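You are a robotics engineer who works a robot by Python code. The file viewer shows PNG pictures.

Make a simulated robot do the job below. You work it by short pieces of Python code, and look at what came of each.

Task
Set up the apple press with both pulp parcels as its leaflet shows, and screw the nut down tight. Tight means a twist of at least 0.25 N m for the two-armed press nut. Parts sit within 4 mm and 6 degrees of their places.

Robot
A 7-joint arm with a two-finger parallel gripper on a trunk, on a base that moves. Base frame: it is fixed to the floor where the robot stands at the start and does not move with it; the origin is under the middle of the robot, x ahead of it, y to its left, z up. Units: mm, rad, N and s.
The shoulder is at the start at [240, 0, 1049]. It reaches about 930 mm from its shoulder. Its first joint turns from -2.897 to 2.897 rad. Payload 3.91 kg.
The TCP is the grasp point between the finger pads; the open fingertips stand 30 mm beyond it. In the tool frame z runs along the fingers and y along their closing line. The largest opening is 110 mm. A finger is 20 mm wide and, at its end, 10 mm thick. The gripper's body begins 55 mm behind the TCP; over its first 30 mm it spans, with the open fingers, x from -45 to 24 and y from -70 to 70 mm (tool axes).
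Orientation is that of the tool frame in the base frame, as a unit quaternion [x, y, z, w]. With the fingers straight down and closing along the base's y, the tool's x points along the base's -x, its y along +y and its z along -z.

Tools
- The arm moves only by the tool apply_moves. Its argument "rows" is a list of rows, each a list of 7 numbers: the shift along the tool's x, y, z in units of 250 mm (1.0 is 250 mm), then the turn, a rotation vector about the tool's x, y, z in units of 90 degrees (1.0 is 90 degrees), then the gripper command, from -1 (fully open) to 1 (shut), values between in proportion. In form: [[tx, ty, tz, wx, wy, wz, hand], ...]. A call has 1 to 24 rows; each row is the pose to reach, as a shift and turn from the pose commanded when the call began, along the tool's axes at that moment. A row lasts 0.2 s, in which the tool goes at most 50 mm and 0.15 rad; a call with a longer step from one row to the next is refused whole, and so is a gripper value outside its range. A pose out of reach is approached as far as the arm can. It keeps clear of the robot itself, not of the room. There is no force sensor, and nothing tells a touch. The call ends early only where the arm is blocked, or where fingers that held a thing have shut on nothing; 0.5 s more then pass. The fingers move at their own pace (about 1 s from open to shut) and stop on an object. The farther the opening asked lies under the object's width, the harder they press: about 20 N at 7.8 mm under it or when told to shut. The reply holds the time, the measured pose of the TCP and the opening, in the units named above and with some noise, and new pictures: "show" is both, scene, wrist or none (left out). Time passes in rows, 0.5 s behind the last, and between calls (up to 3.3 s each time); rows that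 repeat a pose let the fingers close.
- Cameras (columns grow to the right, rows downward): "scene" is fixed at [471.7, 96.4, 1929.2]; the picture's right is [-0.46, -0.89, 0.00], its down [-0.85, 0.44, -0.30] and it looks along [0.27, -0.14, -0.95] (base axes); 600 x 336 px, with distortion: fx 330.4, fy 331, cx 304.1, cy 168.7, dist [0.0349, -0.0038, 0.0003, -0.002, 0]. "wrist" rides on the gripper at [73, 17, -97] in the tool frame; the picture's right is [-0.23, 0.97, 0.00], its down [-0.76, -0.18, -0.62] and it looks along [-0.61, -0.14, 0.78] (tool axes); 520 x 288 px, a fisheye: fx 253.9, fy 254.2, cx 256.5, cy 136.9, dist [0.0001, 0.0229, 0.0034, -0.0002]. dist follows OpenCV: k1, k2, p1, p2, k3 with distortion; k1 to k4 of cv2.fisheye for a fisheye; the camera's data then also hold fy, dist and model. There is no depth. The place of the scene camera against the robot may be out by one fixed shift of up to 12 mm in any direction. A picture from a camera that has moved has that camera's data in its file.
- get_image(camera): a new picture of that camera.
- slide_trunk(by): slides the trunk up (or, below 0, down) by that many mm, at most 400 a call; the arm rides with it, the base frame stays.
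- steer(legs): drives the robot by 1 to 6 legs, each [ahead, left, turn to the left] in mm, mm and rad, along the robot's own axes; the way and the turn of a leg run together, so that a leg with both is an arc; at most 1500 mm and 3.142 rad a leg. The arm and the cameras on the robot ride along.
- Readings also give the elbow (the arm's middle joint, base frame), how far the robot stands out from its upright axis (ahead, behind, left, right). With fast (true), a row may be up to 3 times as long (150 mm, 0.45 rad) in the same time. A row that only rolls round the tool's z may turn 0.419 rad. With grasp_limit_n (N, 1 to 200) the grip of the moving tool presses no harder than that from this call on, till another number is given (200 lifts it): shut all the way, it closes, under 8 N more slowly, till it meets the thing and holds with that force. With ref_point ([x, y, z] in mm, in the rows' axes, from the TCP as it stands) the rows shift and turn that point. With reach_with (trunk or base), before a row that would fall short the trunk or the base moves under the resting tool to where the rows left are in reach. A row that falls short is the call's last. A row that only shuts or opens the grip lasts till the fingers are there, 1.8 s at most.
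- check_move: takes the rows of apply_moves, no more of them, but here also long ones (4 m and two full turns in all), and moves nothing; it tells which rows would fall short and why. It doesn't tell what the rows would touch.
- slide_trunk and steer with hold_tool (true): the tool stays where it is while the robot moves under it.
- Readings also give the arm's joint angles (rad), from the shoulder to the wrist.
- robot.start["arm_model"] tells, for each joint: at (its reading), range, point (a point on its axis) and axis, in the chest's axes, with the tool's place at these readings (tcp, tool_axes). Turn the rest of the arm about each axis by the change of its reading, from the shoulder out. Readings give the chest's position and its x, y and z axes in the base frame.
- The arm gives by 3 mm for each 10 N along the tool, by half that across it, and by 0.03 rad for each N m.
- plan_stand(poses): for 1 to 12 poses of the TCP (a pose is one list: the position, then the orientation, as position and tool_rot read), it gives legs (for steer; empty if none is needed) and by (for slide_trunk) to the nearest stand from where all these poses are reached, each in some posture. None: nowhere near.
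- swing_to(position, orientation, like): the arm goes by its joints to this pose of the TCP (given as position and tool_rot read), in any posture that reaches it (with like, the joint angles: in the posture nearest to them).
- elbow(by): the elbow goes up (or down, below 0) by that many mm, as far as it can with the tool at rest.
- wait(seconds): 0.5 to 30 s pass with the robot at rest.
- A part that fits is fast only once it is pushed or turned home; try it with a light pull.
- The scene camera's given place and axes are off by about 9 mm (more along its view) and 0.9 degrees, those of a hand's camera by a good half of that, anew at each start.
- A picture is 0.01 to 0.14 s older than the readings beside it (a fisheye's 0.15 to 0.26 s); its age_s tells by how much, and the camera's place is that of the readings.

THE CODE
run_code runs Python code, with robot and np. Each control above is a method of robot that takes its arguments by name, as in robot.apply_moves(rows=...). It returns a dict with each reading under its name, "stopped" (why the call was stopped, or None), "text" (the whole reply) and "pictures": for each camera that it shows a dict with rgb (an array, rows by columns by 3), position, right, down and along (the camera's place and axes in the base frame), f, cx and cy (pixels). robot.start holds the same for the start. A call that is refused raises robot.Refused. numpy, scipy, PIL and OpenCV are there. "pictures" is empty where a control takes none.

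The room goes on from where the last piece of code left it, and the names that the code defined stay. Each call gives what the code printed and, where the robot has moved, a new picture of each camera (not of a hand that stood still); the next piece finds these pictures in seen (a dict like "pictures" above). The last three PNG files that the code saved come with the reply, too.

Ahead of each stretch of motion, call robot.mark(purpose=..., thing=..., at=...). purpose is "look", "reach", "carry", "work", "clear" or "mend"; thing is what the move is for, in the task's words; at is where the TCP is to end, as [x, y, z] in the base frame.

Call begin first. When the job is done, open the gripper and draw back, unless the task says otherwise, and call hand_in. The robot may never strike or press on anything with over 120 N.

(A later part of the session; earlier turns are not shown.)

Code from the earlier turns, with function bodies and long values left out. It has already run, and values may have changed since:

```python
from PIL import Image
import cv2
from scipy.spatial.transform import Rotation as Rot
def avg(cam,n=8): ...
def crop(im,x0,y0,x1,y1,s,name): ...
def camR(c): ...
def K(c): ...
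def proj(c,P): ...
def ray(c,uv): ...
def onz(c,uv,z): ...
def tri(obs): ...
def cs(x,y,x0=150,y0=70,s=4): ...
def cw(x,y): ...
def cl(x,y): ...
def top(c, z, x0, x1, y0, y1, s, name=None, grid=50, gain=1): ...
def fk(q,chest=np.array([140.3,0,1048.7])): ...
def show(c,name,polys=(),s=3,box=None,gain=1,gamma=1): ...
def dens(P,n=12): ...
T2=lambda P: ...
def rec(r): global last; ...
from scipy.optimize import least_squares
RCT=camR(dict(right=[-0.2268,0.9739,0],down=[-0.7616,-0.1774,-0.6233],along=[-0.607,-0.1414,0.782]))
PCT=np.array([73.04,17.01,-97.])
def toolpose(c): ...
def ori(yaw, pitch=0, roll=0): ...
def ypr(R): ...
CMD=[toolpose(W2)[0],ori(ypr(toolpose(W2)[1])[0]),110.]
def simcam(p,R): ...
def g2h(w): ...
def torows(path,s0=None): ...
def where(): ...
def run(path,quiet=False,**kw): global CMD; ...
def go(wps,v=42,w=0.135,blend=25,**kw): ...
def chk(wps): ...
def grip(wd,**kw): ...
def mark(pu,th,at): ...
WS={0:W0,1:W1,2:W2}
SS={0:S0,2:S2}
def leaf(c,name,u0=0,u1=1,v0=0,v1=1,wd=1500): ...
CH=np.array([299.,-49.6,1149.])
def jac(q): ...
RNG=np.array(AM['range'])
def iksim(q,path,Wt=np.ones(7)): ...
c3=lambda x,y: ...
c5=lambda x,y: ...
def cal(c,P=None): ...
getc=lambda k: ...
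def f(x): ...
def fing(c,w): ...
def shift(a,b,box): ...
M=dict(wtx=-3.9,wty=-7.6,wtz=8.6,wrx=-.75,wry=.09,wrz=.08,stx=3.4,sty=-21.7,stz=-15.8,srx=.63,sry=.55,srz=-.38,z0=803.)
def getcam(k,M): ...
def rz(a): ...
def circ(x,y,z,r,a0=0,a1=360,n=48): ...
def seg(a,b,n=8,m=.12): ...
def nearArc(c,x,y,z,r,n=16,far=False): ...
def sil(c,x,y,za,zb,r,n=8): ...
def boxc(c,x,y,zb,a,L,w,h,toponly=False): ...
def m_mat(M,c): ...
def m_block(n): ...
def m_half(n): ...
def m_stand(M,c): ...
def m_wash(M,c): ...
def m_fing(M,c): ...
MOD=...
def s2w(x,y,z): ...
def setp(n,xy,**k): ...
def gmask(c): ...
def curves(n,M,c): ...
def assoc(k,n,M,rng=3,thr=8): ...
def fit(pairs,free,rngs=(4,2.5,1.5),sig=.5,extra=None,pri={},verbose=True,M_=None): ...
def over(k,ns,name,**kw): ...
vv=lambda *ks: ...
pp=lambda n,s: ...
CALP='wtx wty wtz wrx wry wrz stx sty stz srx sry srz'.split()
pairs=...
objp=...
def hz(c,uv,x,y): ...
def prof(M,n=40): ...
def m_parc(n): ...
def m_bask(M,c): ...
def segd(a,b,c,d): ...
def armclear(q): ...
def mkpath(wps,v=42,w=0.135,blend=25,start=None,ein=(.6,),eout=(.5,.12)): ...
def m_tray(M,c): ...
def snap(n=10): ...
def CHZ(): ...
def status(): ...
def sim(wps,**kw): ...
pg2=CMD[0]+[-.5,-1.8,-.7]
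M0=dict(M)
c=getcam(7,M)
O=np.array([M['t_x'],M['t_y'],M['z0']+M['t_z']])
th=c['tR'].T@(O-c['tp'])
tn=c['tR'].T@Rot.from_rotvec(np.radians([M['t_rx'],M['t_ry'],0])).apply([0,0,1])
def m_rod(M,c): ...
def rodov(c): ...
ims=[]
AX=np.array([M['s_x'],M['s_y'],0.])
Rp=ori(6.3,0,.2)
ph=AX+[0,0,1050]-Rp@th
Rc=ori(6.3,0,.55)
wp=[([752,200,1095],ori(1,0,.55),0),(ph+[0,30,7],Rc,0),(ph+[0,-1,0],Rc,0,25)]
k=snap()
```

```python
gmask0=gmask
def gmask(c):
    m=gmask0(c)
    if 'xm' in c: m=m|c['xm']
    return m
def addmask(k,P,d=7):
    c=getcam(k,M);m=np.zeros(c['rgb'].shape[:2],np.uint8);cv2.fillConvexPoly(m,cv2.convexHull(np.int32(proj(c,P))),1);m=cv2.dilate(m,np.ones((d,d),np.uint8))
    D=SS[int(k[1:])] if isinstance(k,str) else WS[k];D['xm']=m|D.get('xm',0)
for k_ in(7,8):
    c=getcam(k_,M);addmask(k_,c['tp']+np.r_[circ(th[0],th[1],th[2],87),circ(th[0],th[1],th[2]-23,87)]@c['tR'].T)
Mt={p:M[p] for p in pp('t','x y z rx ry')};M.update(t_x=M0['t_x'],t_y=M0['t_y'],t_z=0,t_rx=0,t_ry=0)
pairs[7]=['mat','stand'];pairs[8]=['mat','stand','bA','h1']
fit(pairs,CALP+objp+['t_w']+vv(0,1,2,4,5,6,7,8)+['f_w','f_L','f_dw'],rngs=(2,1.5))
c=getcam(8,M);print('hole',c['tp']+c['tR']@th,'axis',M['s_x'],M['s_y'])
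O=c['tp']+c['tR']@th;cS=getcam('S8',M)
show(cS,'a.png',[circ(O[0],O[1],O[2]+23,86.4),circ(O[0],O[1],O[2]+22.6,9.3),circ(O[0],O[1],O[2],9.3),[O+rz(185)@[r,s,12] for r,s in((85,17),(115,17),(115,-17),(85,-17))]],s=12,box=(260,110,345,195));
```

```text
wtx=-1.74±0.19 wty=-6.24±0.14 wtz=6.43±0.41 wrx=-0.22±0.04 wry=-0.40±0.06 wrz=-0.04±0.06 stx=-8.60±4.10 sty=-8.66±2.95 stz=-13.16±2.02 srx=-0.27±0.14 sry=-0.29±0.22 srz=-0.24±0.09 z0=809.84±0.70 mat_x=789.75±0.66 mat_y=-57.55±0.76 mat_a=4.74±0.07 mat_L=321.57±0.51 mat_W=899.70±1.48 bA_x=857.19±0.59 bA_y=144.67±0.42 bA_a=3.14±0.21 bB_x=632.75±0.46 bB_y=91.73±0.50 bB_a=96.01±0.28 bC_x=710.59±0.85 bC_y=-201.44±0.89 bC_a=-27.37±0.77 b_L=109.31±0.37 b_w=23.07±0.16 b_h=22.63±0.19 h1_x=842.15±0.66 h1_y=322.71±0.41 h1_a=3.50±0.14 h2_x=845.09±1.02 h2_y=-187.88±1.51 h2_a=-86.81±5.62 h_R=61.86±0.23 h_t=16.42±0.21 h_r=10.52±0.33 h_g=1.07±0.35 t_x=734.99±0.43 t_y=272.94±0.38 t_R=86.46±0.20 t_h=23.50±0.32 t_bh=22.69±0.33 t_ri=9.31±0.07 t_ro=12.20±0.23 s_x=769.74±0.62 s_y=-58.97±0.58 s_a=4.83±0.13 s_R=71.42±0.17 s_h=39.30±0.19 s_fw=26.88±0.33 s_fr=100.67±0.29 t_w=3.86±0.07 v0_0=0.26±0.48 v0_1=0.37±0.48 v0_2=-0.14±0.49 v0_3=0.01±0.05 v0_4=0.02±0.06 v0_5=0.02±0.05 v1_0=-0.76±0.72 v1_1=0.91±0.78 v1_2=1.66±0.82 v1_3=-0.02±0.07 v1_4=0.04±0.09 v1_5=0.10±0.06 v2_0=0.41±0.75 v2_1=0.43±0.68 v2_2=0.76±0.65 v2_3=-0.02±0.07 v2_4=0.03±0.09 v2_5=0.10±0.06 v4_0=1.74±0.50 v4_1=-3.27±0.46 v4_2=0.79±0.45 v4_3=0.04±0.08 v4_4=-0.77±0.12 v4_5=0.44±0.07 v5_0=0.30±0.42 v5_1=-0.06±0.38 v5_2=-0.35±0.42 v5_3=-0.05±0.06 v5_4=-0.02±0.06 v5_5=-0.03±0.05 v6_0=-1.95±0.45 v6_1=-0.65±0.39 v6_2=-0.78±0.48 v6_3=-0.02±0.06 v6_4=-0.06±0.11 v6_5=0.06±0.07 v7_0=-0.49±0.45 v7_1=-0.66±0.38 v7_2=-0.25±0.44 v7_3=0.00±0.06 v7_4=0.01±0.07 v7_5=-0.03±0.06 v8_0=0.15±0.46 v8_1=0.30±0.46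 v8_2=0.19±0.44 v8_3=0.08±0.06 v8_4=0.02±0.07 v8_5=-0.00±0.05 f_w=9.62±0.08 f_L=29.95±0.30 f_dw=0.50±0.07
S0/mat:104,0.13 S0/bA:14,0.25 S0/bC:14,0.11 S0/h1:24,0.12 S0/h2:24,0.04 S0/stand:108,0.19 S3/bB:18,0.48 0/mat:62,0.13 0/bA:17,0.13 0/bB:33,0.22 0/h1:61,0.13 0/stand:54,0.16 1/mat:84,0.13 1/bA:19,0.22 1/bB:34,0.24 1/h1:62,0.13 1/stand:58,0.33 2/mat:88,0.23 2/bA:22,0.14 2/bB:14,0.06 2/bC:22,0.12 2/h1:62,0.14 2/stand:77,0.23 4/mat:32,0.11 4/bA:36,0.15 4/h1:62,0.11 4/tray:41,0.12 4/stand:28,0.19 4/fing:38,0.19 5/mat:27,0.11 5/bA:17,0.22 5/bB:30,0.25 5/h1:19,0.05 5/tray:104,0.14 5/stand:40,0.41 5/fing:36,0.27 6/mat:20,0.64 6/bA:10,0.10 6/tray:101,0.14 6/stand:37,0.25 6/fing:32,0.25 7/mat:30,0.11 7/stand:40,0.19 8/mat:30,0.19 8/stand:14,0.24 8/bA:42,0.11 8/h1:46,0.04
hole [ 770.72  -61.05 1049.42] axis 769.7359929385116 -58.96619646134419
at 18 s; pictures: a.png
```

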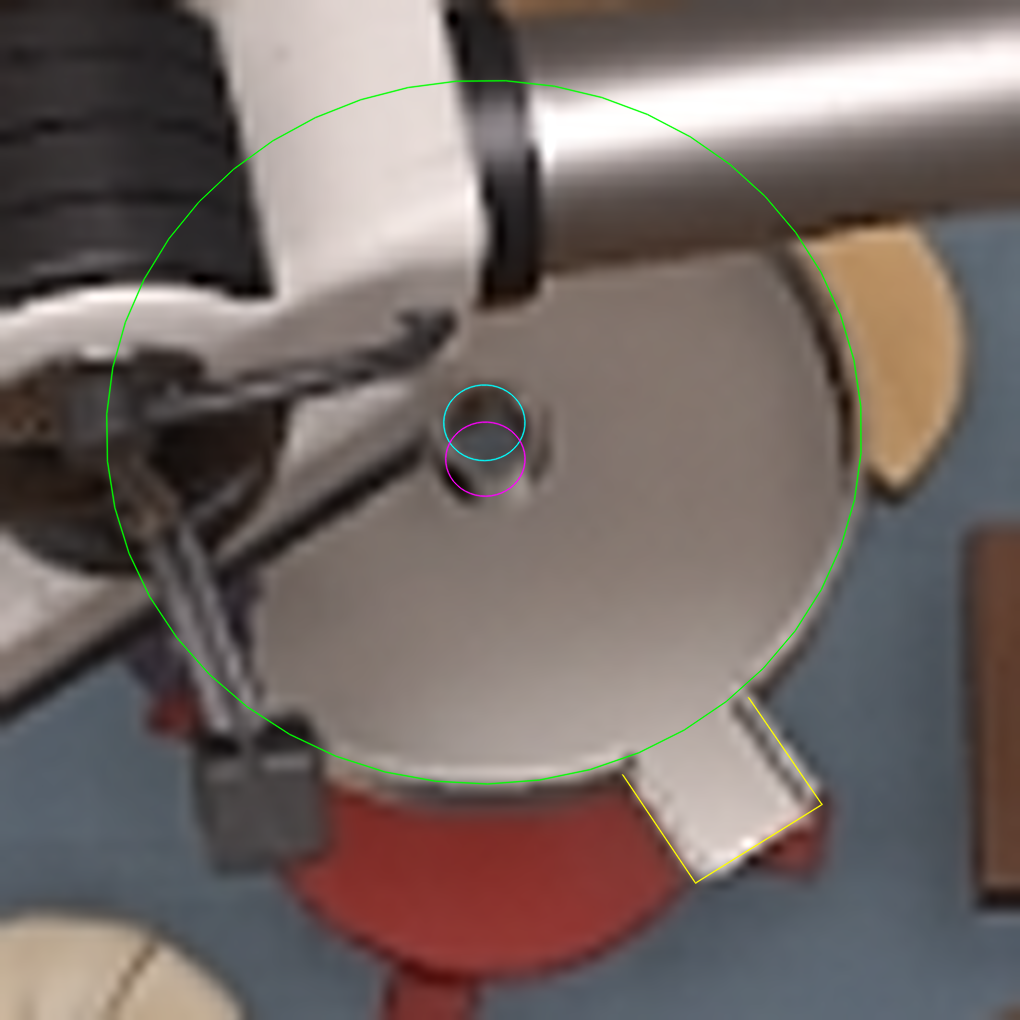

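```python
AX=np.array([M['s_x'],M['s_y'],0.])
p1=CMD[0]+[-.8,1.6,0]
go([(p1+[0,0,-5],None,0,5),(p1+[0,0,-24],None,0,8)])
k=snap();c=getcam(k,M);print('hole',c['tp']+c['tR']@th)
print(shift(WS[8]['rgbf'],WS[k]['rgbf'],(100,100,170,175)))
show(c,'a.png',rodov(c),s=8,box=(70,80,200,200));
```

```text
["joints allow a turn about the tool's z of: [5.061, -1.047]"]
t 19.3 tcp [ 759.1   26.6 1061.9] ypr [6.65 0.18 0.81] err [ 0.11  0.83 -0.11] [-0.24 -0.21  0.35] w 4.1 
 q [0.927, 1.773, -1.318, 2.211, -1.265, 1.66, -1.934] elbow [639.0, -306.6, 1229.0] trunk [-663.0, 20.0]
view 9 pose [ 758.72   26.51 1062.63] [6.59 0.17 0.83] -cmd [-0.27  0.74  0.62]
hole [ 768.81  -57.67 1027.56]
(array([0.28, 1.13], dtype=float32), 0.92)
at 19 s; pictures: scene, wrist, a.png
```

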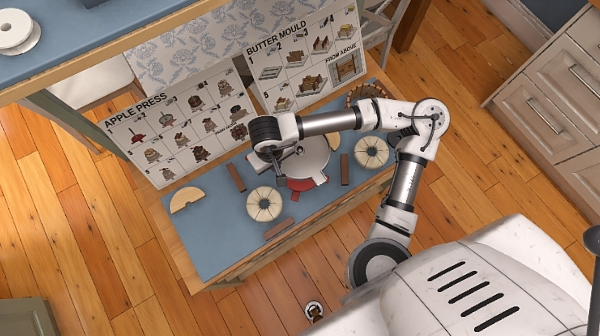

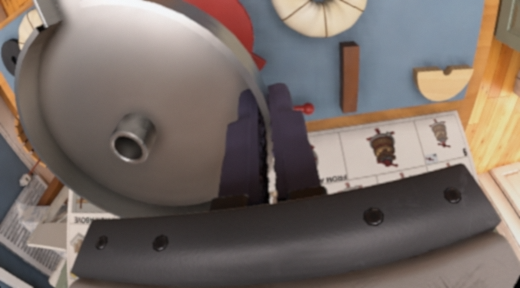

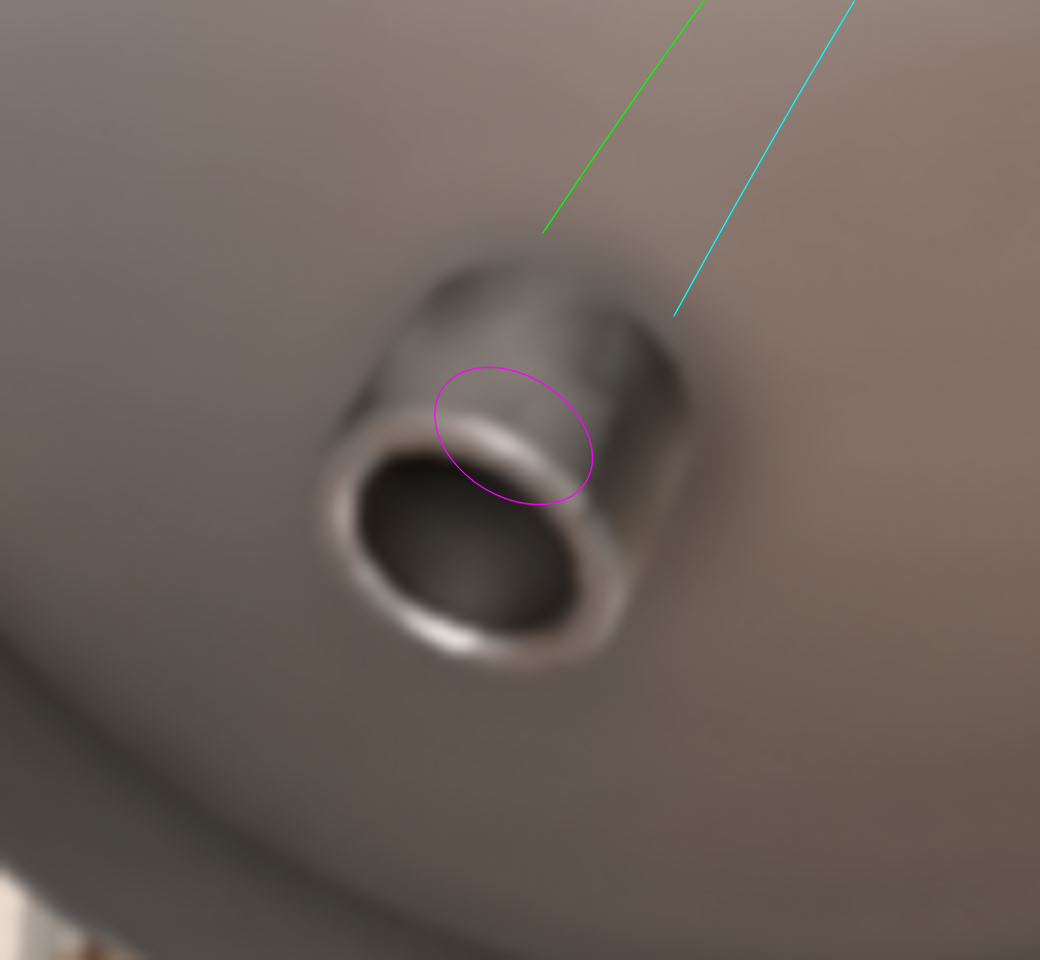

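```python
def trayfit(k):
    c=getcam(k,M);O=c['tp']+c['tR']@th;xm=WS[k].pop('xm',None)
    M.update(t_x=O[0],t_y=O[1],t_z=O[2]-M['z0'],t_rx=0,t_ry=0,t_a=178.7+ypr(c['tR'])[0]);fit({k:['tray']},pp('t','x y z rx ry'),rngs=(2,1.5,1.5),verbose=False)
    if xm is not None: WS[k]['xm']=xm
    O=np.array([M['t_x'],M['t_y'],M['z0']+M['t_z']]);print(k,O,c['tR'].T@(O-c['tp']),57.3*c['tR'].T@Rot.from_rotvec(np.radians([M['t_rx'],M['t_ry'],0])).apply([0,0,1]))
for k_ in(7,8,9):trayfit(k_)
a=[show(WS[k_],None,s=4,box=(0,0,200,220)) for k_ in(8,9)];Image.fromarray(np.hstack(a)).save('a.png')
a=[show(SS[k_],None,s=16,box=(280,125,320,165)) for k_ in(0,8,9)];Image.fromarray(np.hstack(a)).save('b.png')
```

```text
7 [737.22 265.66 912.57] [ -0.32 -84.36  36.52] [  0.03  -0.25 -57.3 ]
8 [ 770.73  -61.05 1049.14] [ -0.28 -84.25  36.59] [ -0.07  -0.3  -57.3 ]
9 [ 769.51  -57.61 1027.73] [ -0.97 -84.29  36.13] [ -0.14   0.03 -57.3 ]
at 19 s; pictures: a.png, b.png
```

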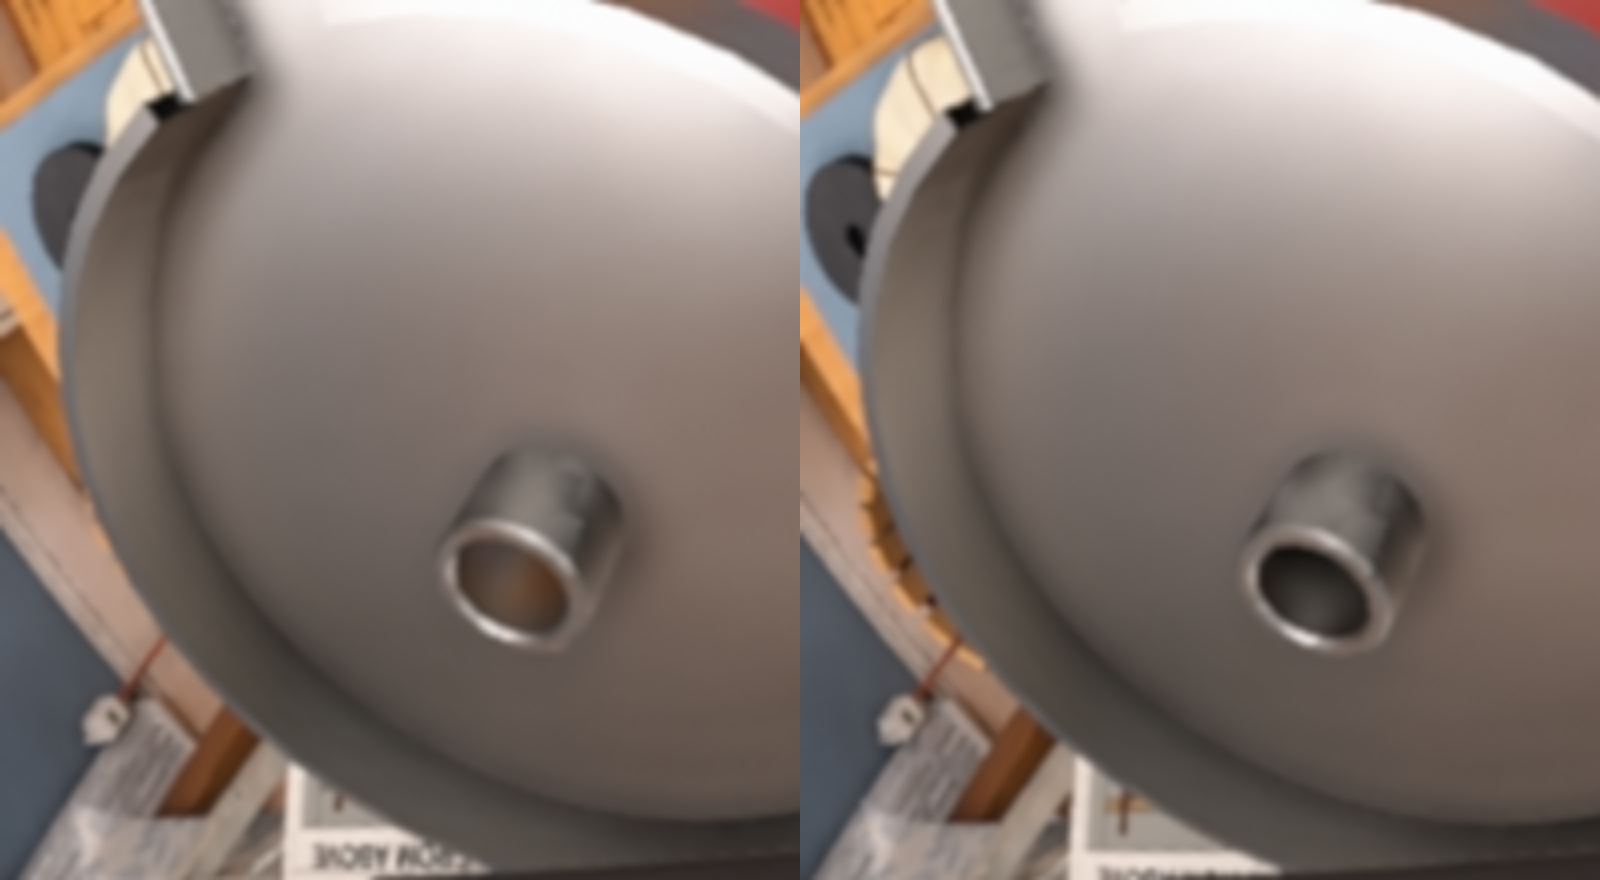

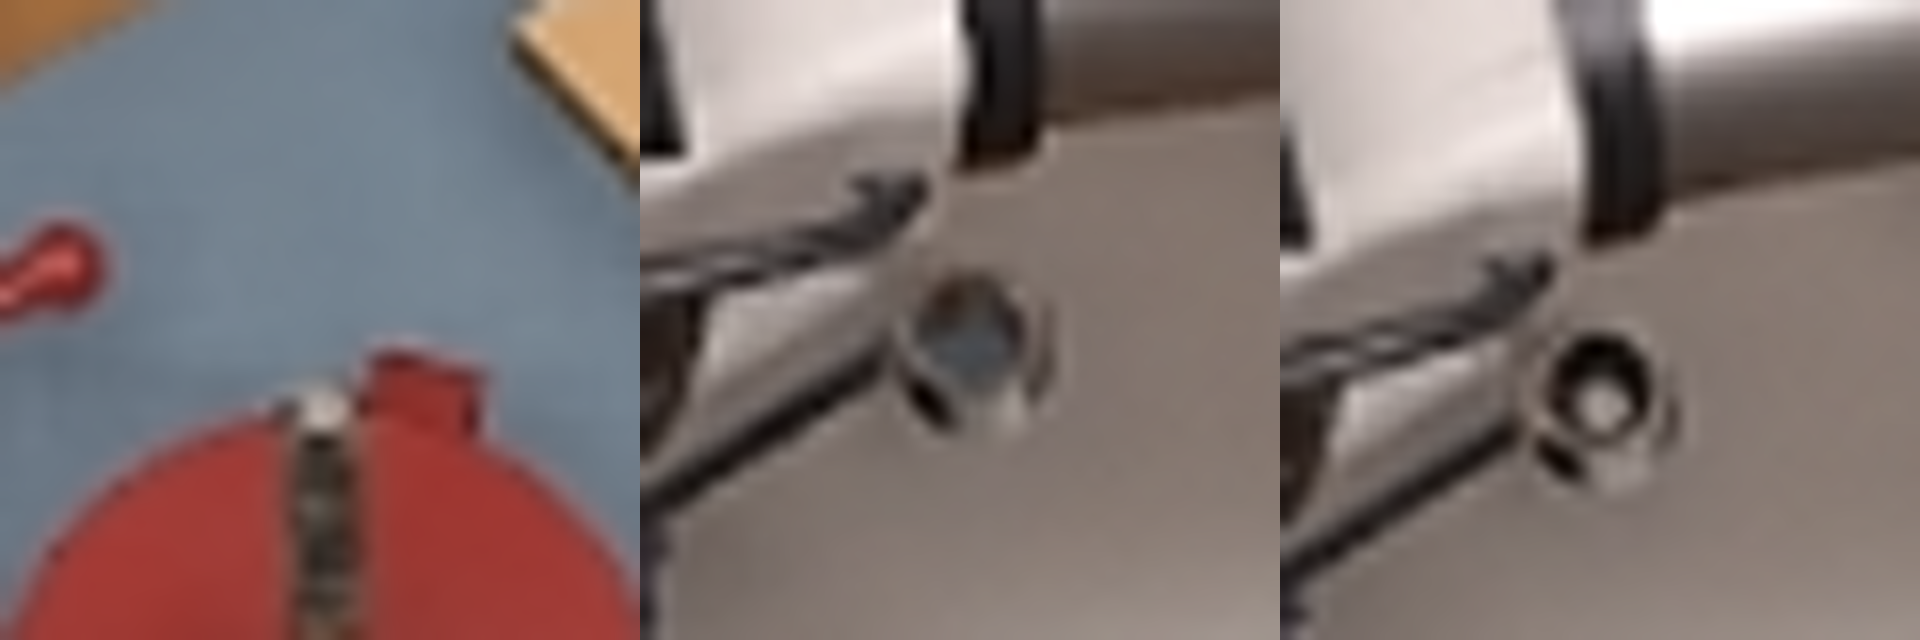

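```python
p1=CMD[0]+[1.3,-.6,0]
go([(p1+[0,0,-6],None,0,8),(p1+[0,0,-42],None,0,14)])
k=snap();trayfit(k);c=getcam(k,M)
show(c,'a.png',rodov(c),s=8,box=(50,100,180,220));
```

```text
["joints allow a turn about the tool's z of: [5.061, -1.047]"]
t 20.8 tcp [ 758.6   24.7 1020. ] ypr [6.54 0.08 0.69] err [-1.69 -0.47 -0.01] [-0.13 -0.09  0.24] w 4.1 
 q [0.929, 1.723, -1.417, 2.244, -1.36, 1.607, -1.922] elbow [639.6, -310.1, 1206.3] trunk [-663.0, 20.0]
view 10 pose [ 759.58   25.51 1019.39] [6.42 0.01 0.7 ] -cmd [-0.71  0.34 -0.62]
10 [769.58 -60.17 982.07] [ -0.35 -85.8   38.37] [ -0.2    0.82 -57.29]
at 21 s; pictures: scene, wrist, a.png
```

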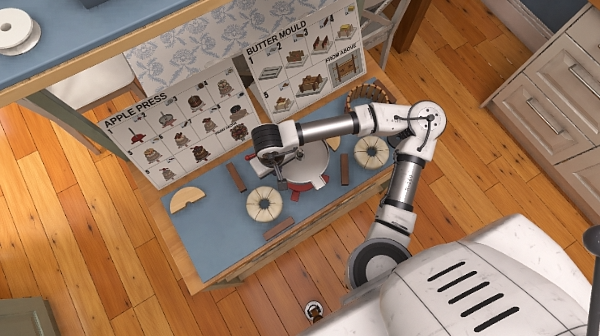

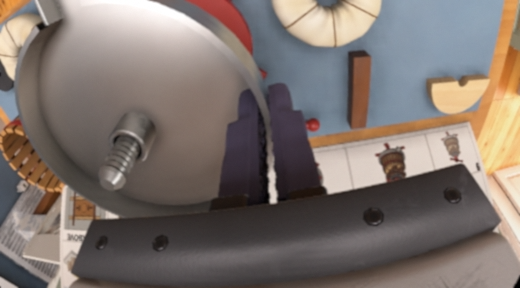

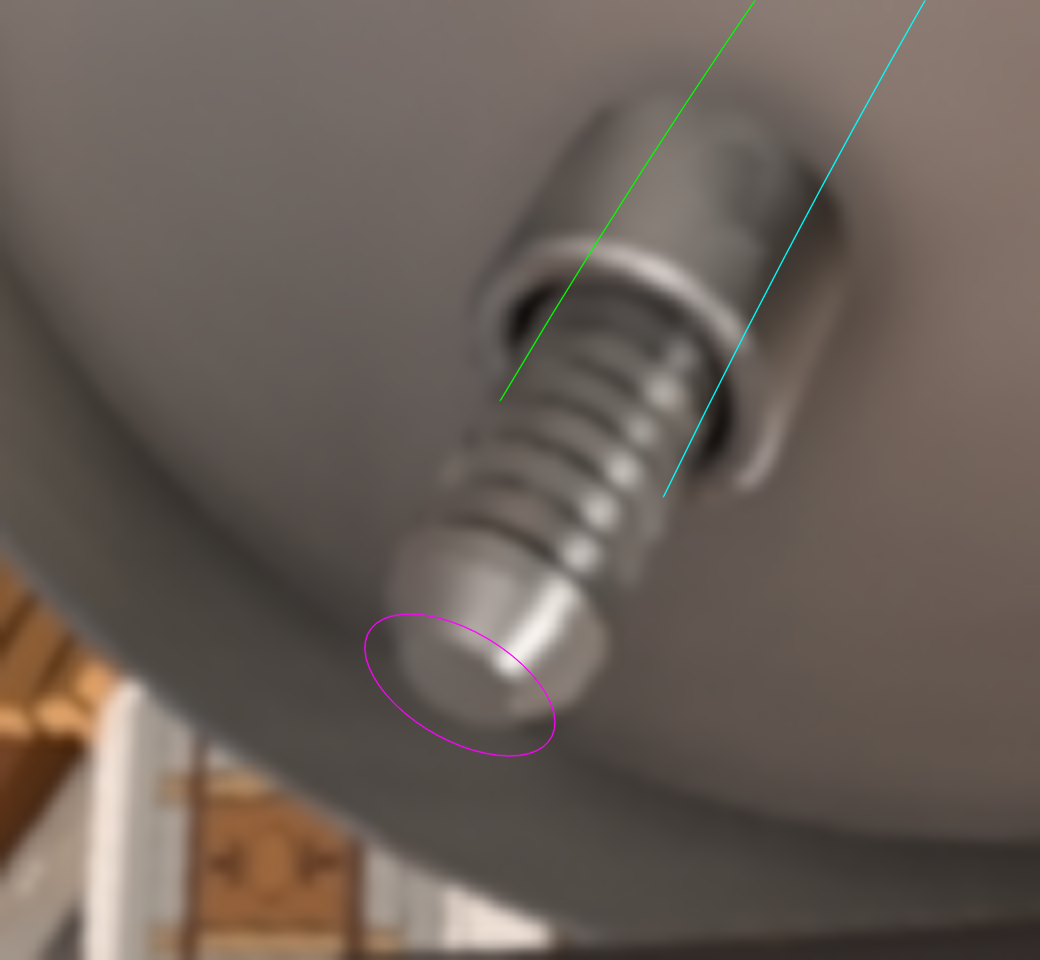

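```python
M.update(r_R=8.,r_h=225.7)
pe=CMD[0].copy();pe[2]=M['z0']+M['s_h']+36.0
sim([(pe,None,0)])
def tbox(c,x0,x1,y0,y1,z): return c['tp']+dens([[x0,y0,z],[x1,y0,z],[x1,y1,z],[x0,y1,z],[x0,y0,z]])@c['tR'].T
a=[]
for k_,b in((8,(235,100,325,190)),(2,(150,190,280,320)),(7,(115,185,205,275))):
    c=getcam(k_,M);a.append(cv2.resize(show(getcam('S%d'%k_,M),None,[tbox(c,-24,24,-70,70,-60),tbox(c,-24,24,-70,70,-110),c['position']],s=8,box=b),(640,640)))
Image.fromarray(np.hstack(a)).save('a.png')
```

```text
rows 5 q end [ 0.91  1.57 -1.74  2.25 -1.69  1.45 -1.9 ] elbow [ 647.05 -312.78 1141.27] min arm-rod 69 lim margin [1.93 0.47 0.82 0.3  1.18 0.43 1.08] err 0.0
at 21 s; pictures: a.png
```

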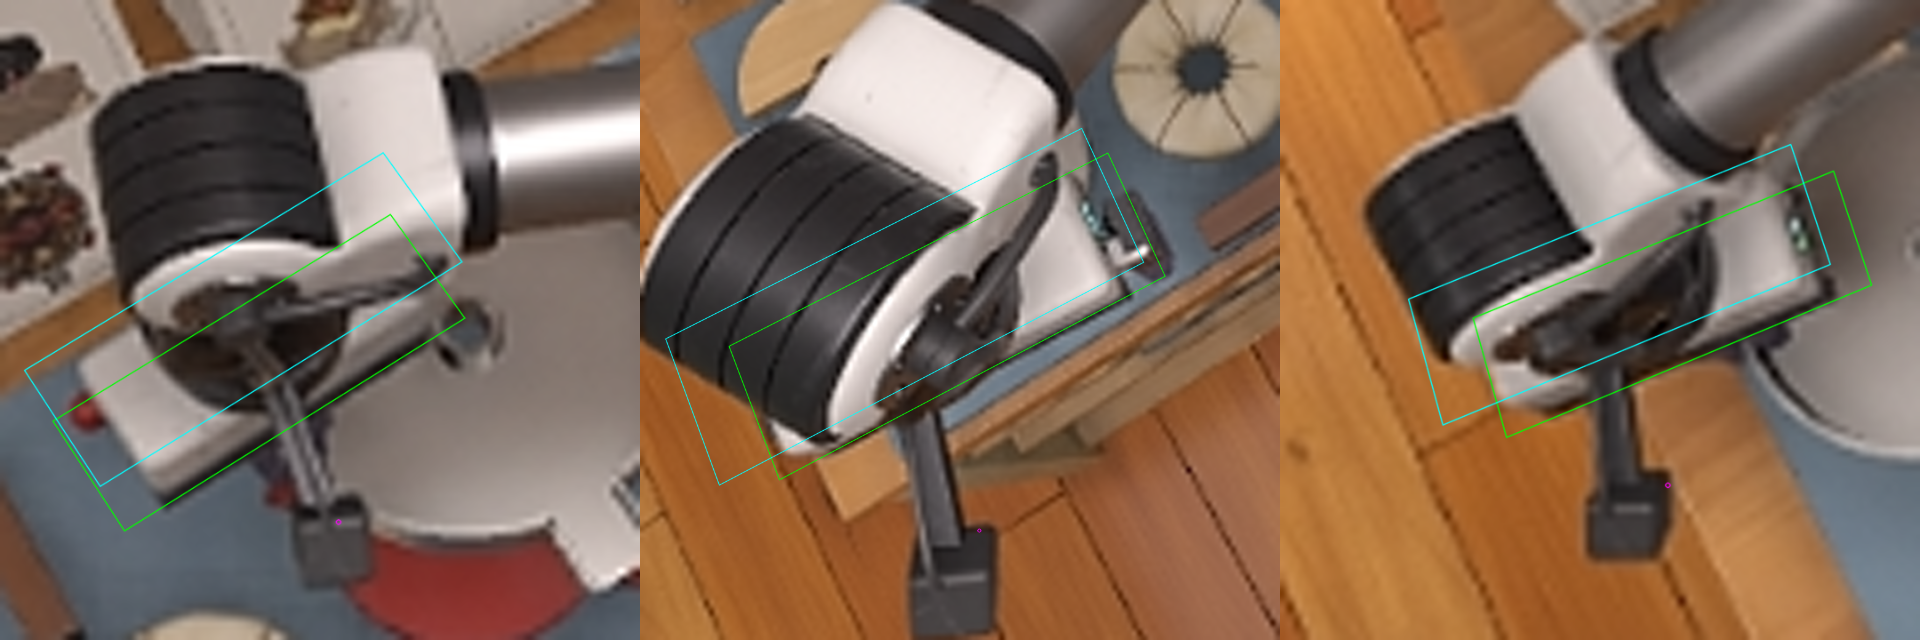

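```python
go([(pe+[0,0,12],None,0,24),(pe,ori(6.2,0,.35),0,8)])
k=snap();trayfit(k);c=getcam(k,M)
over(k,['tray','stand','bA','mat','p1','rod'],'a.png');crop(SS[k]['rgbf'],230,100,380,230,7,'b.png')
```

```text
["joints allow a turn about the tool's z of: [5.061, -1.047]"]
t 22.8 tcp [760.4  25.6 885.5] ypr [ 6.31 -0.03  0.46] err [0.11 0.43 0.36] [-0.11  0.01  0.11] w 4.1 
 q [0.913, 1.576, -1.744, 2.251, -1.677, 1.44, -1.904] elbow [645.0, -317.0, 1146.0] trunk [-663.0, 20.0]
view 11 pose [760.67  25.36 885.73] [ 6.24 -0.08  0.41] -cmd [0.38 0.19 0.59]
11 [770.   -58.66 849.94] [ -0.2  -84.28  36.4 ] [ -0.16  -0.21 -57.3 ]
at 23 s; pictures: scene, wrist, a.png, b.png
```

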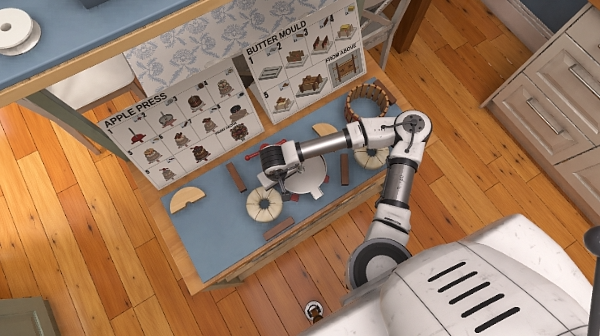

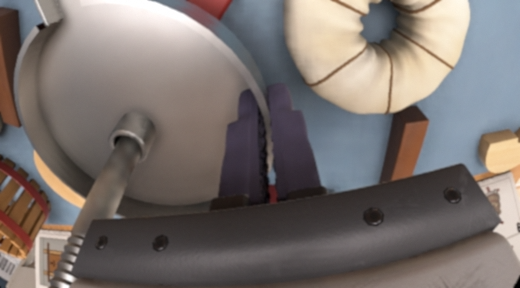

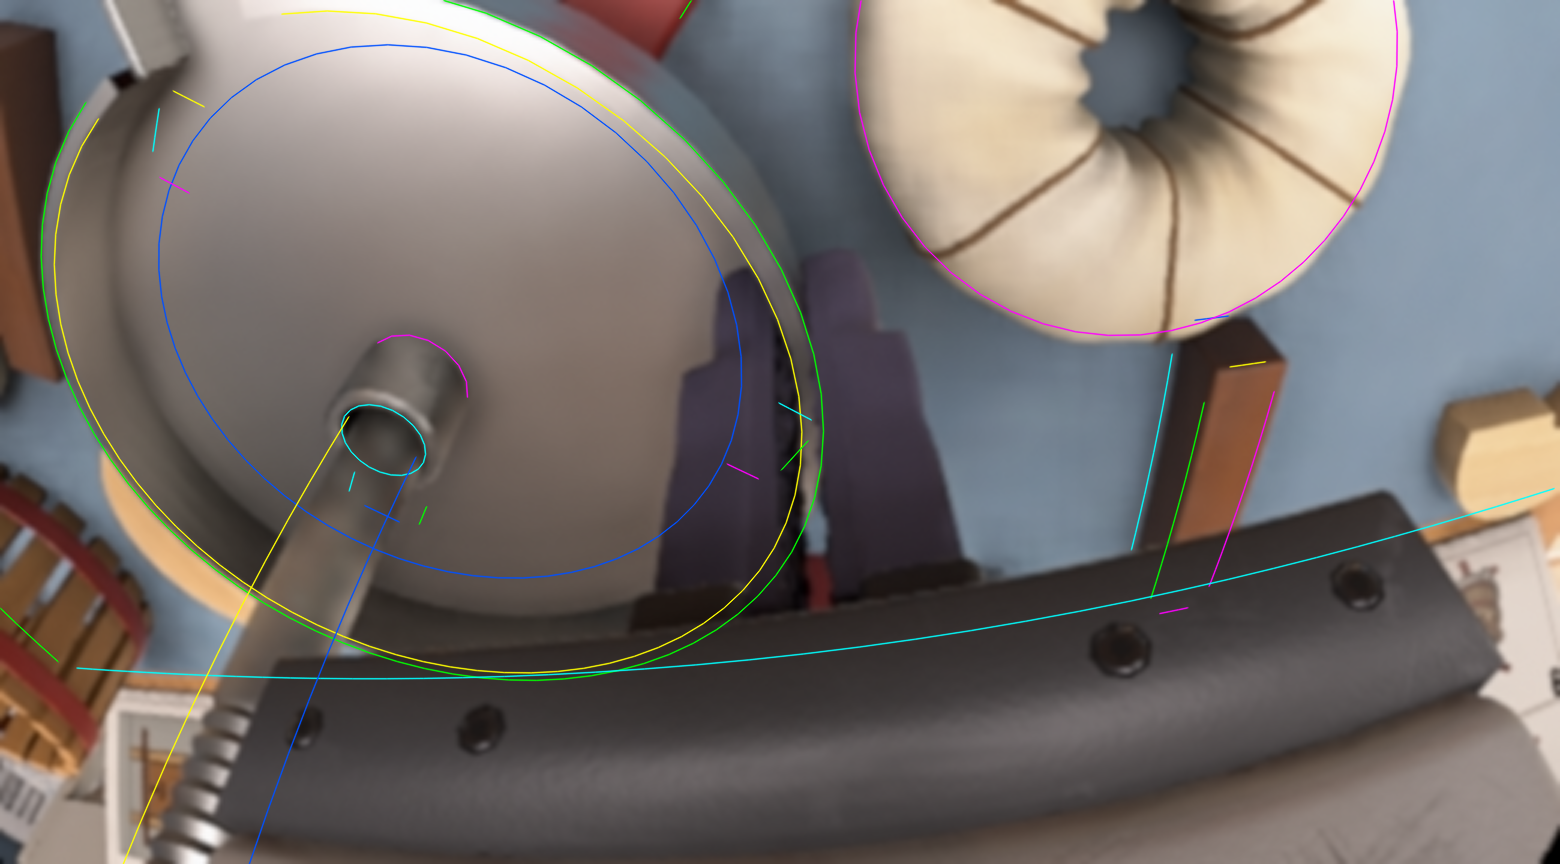

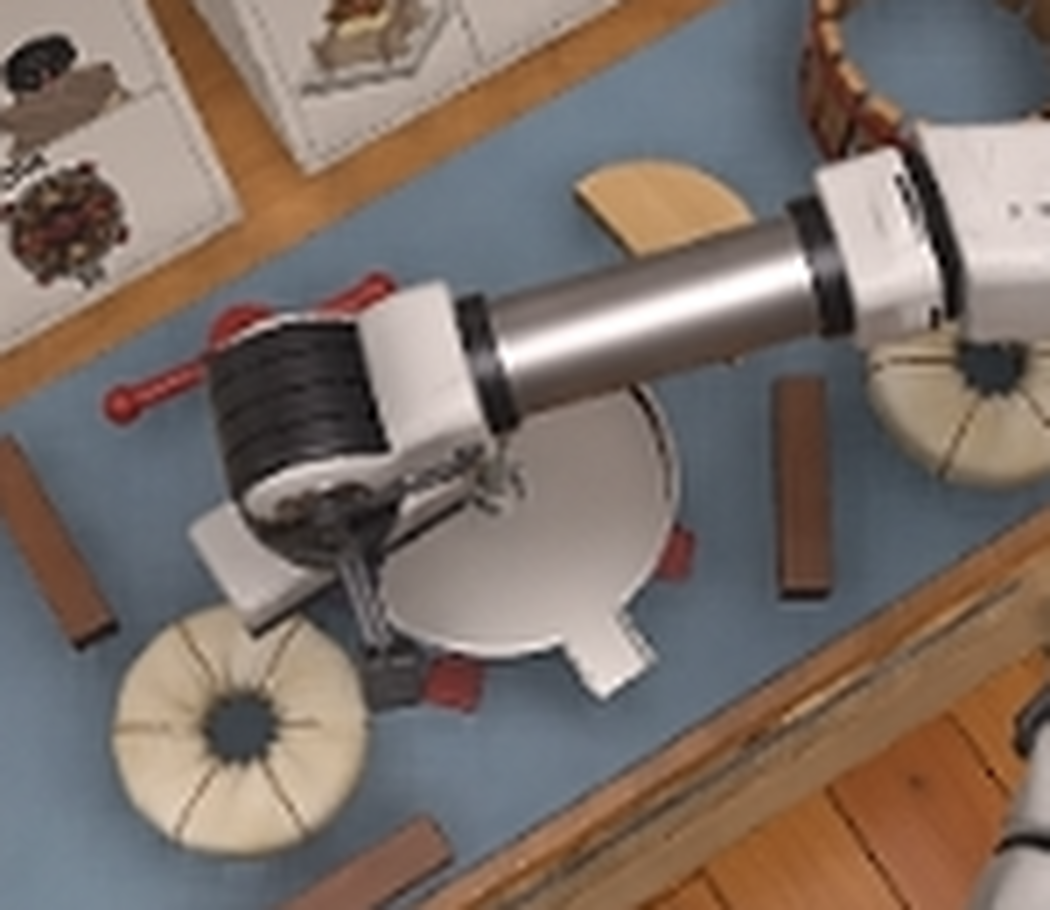

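```python
c=getcam(11,M);ct=dict(c);ct['position']=c['tR'].T@(c['position']-c['tp'])
for a_ in('right','down','along'):ct[a_]=c['tR'].T@c[a_]
for A,B in(((278,657),(1391,490)),((212,818),(1503,661))):
    s=least_squares(lambda x:np.r_[proj(ct,[x[0],-x[1],x[2]])-c3(*A),proj(ct,x)-c3(*B)],[20,56,-55]);print(s.x,s.fun)
    for z in(-50,-55,-60,-65,-70,-75):print(z,onz(ct,np.array([c3(*A),c3(*B)]),z).ravel())
M.update(p_R=61.,p_r=16.,p_h=40.,p_e=3.)
addmask(11,c['tp']+np.r_[circ(th[0],th[1],th[2],87),circ(th[0],th[1],th[2]-23,87)]@c['tR'].T)
fit({'S0':['p1'],2:['p1'],4:['p1'],5:['p1'],6:['p1'],8:['p1'],9:['p1'],10:['p1'],11:['p1']},pp('p1','x y')+pp('p','R h e'),rngs=(2,1.5))
a=[cv2.resize(over(k_,['p1'],None,s=6,box=b),(640,640)) for k_,b in((5,(0,75,125,200)),(11,(275,0,480,205)),(10,(260,0,390,130)))];Image.fromarray(np.hstack(a)).save('a.png')
a=[top(getcam(k_,M),893,770,960,-470,-270,4) for k_ in('S0',2)];Image.fromarray(np.hstack(a)).save('b.png')
```

```text
[ 19.68  57.52 -52.83] [ 0.02  0.79 -0.18 -0.62]
-50 [ 16.29 -62.21 -50.    15.48  61.23 -50.  ]
-55 [ 23.07 -53.21 -55.    22.36  55.01 -55.  ]
-60 [ 29.85 -44.22 -60.    29.24  48.79 -60.  ]
-65 [ 36.63 -35.22 -65.    36.12  42.57 -65.  ]
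-70 [ 43.41 -26.23 -70.    43.    36.35 -70.  ]
-75 [ 50.19 -17.23 -75.    49.88  30.14 -75.  ]
[ 21.02  56.05 -72.93] [ 0.07 -0.43  0.13  0.31]
-50 [ -45.28 -144.08  -50.    -43.82  114.49  -50.  ]
-55 [ -30.91 -125.    -55.    -29.63  101.71  -55.  ]
-60 [ -16.55 -105.91  -60.    -15.44   88.92  -60.  ]
-65 [ -2.18 -86.83 -65.    -1.25  76.14 -65.  ]
-70 [ 12.19 -67.74 -70.    12.93  63.36 -70.  ]
-75 [ 26.56 -48.65 -75.    27.12  50.58 -75.  ]
p1_x=726.19±0.12 p1_y=99.25±0.10 p_R=59.24±0.13 p_h=40.77±0.24 p_e=3.54±0.13
S0/p1:70,0.35 2/p1:65,0.44 4/p1:17,0.30 5/p1:38,0.29 6/p1:23,0.45 8/p1:20,0.28 9/p1:21,0.23 10/p1:28,0.80 11/p1:27,0.58
at 23 s; pictures: a.png, b.png
```

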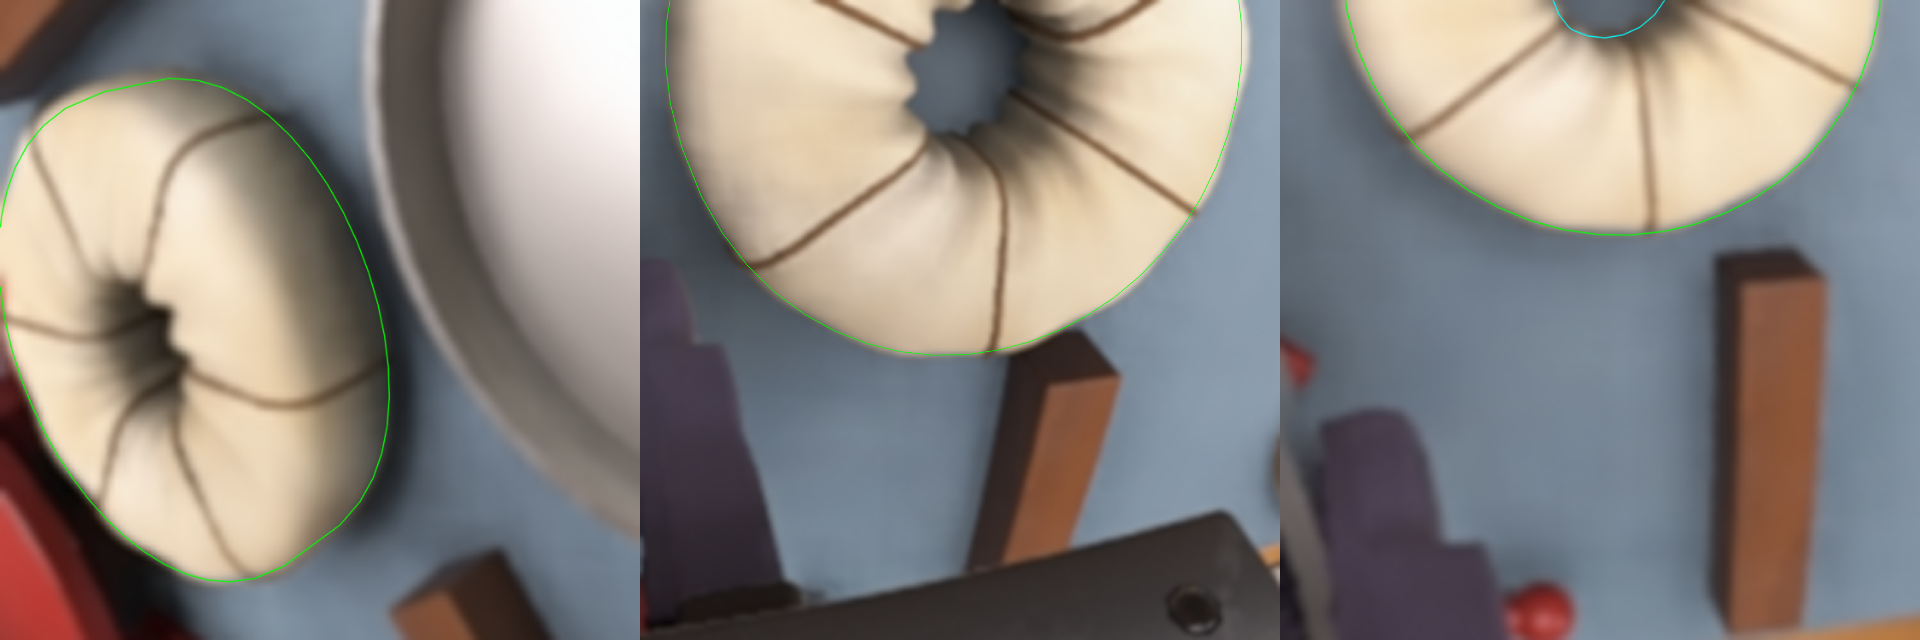

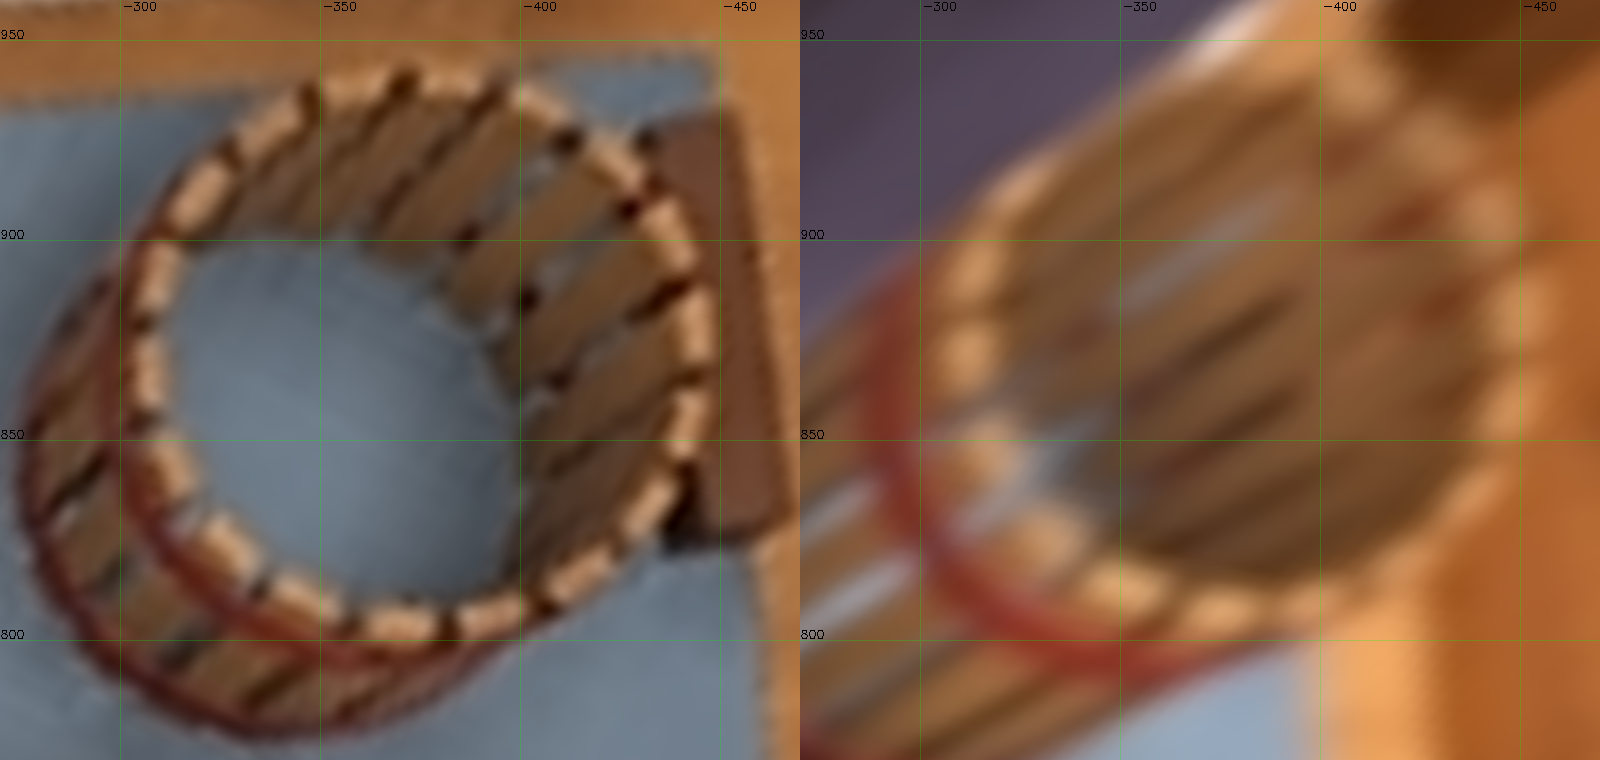

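```python
p0=CMD[0].copy()
mark('clear','juice tray',p0+[40,0,190])
run([(p0+[0,0,-.7],ori(6.2),24)],quiet=True)
pk=np.array([869,-373,950.])+rz(3.6)@[0,68.5,0]
wp=[(p0+[0,0,40],None,26),(p0+[50,-5,190],ori(5),36),(pk+[-10,130,125],ori(4),36),(pk+[0,0,30],ori(3.6),36),(pk,None,36,30)]
sim(wp,blend=50)
pa=mkpath(wp,blend=50)
def handclear(p,R,g):
    # distance from the screw's surface to hand boxes
    Z=np.c_[np.full(95,M['s_x']),np.full(95,M['s_y']),np.linspace(850,1036,95)];q=(Z-p)@R;h=g/2
    B=[((-24,-57,-135),(24,57,-52)),((-45,-25,-135),(0,25,-60)),((60,-10,-150),(115,45,-80)),((-10,h,-55),(10,h+14,5)),((-10,-h-14,-55),(10,-h,5)),((-10,h,0),(10,h+10,30)),((-10,-h-10,0),(10,-h,30))]
    return np.array([np.linalg.norm(np.maximum(np.maximum(np.array(a)-q,q-b),0),axis=1).min()-8 for a,b in B])
print(np.array([handclear(*p).min() for p in pa]))
```

```text
["joints allow a turn about the tool's z of: [5.061, -1.047]"]
rows 17 q end [ 1.35  1.55 -1.53  1.69 -1.59  1.61 -2.86] elbow [ 513.88 -392.53 1141.79] min arm-rod 88 lim margin [1.52 0.39 0.87 0.3  1.24 0.27 0.14] err 0.0
[ 19.65  18.2   15.74  35.69  44.08  37.42  38.77  44.19  60.24  89.18 114.38 128.58 149.69 176.94 193.77 193.88 193.88]
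at 24 s; pictures: scene, wrist
```

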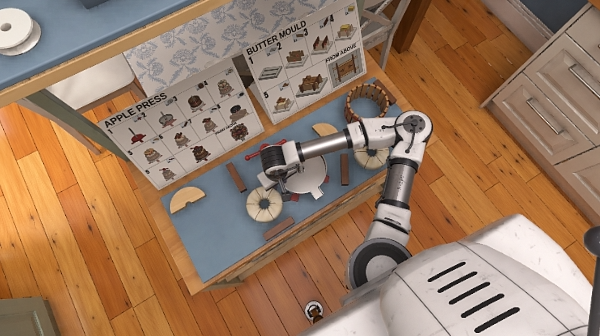

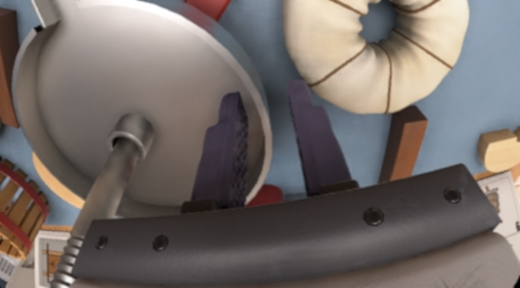

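```python
pk=np.array([869,-373,950.])+rz(-16.4)@[0,68.5,0]
wp=[(p0+[0,0,40],None,26),(p0+[50,-5,190],ori(2),36),(pk+[-20,130,125],ori(-10),36),(pk+[0,0,30],ori(-16.4),36),(pk,None,36,30)]
sim(wp,blend=50);pa=mkpath(wp,blend=50);cl_=np.array([handclear(*p).min() for p in pa]);print(cl_);assert cl_.min()>12
mark('reach','basket',pk)
run(pa)
k=snap();M.update(k_x=869.,k_y=-373.,k_h=88.,k_R=72.,k_r=65.);over(k,['bask','mat','h2','bD'],'a.png');crop(SS[k]['rgbf'],230,100,380,230,7,'b.png')
```

```text
rows 17 q end [ 1.28  1.57 -1.56  1.6  -1.57  1.58 -2.54] elbow [ 534.9  -384.83 1150.07] min arm-rod 89 lim margin [1.58 0.39 0.88 0.3  1.24 0.29 0.46] err 0.0
[ 19.65  18.2   16.07  37.23  43.86  37.23  41.23  54.29  73.49 102.64 116.78 120.78 132.83 153.26 166.21 165.95 165.95]
["joints allow a turn about the tool's z of: [5.411, -0.349]"]
t 27.2 tcp [ 889.  -305.5  949.2] ypr [-16.44  -0.24  -0.08] err [ 0.66  1.79 -0.8 ] [ 0.15  0.21 -0.04] w 35.0 
 q [1.281, 1.569, -1.557, 1.593, -1.567, 1.587, -2.541] elbow [535.0, -385.1, 1148.0] trunk [-663.0, 20.0]
view 12 pose [ 889.29 -306.28  948.95] [-16.48  -0.23  -0.16] -cmd [ 0.95  1.01 -1.05]
at 27 s; pictures: scene, wrist, a.png, b.png
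```

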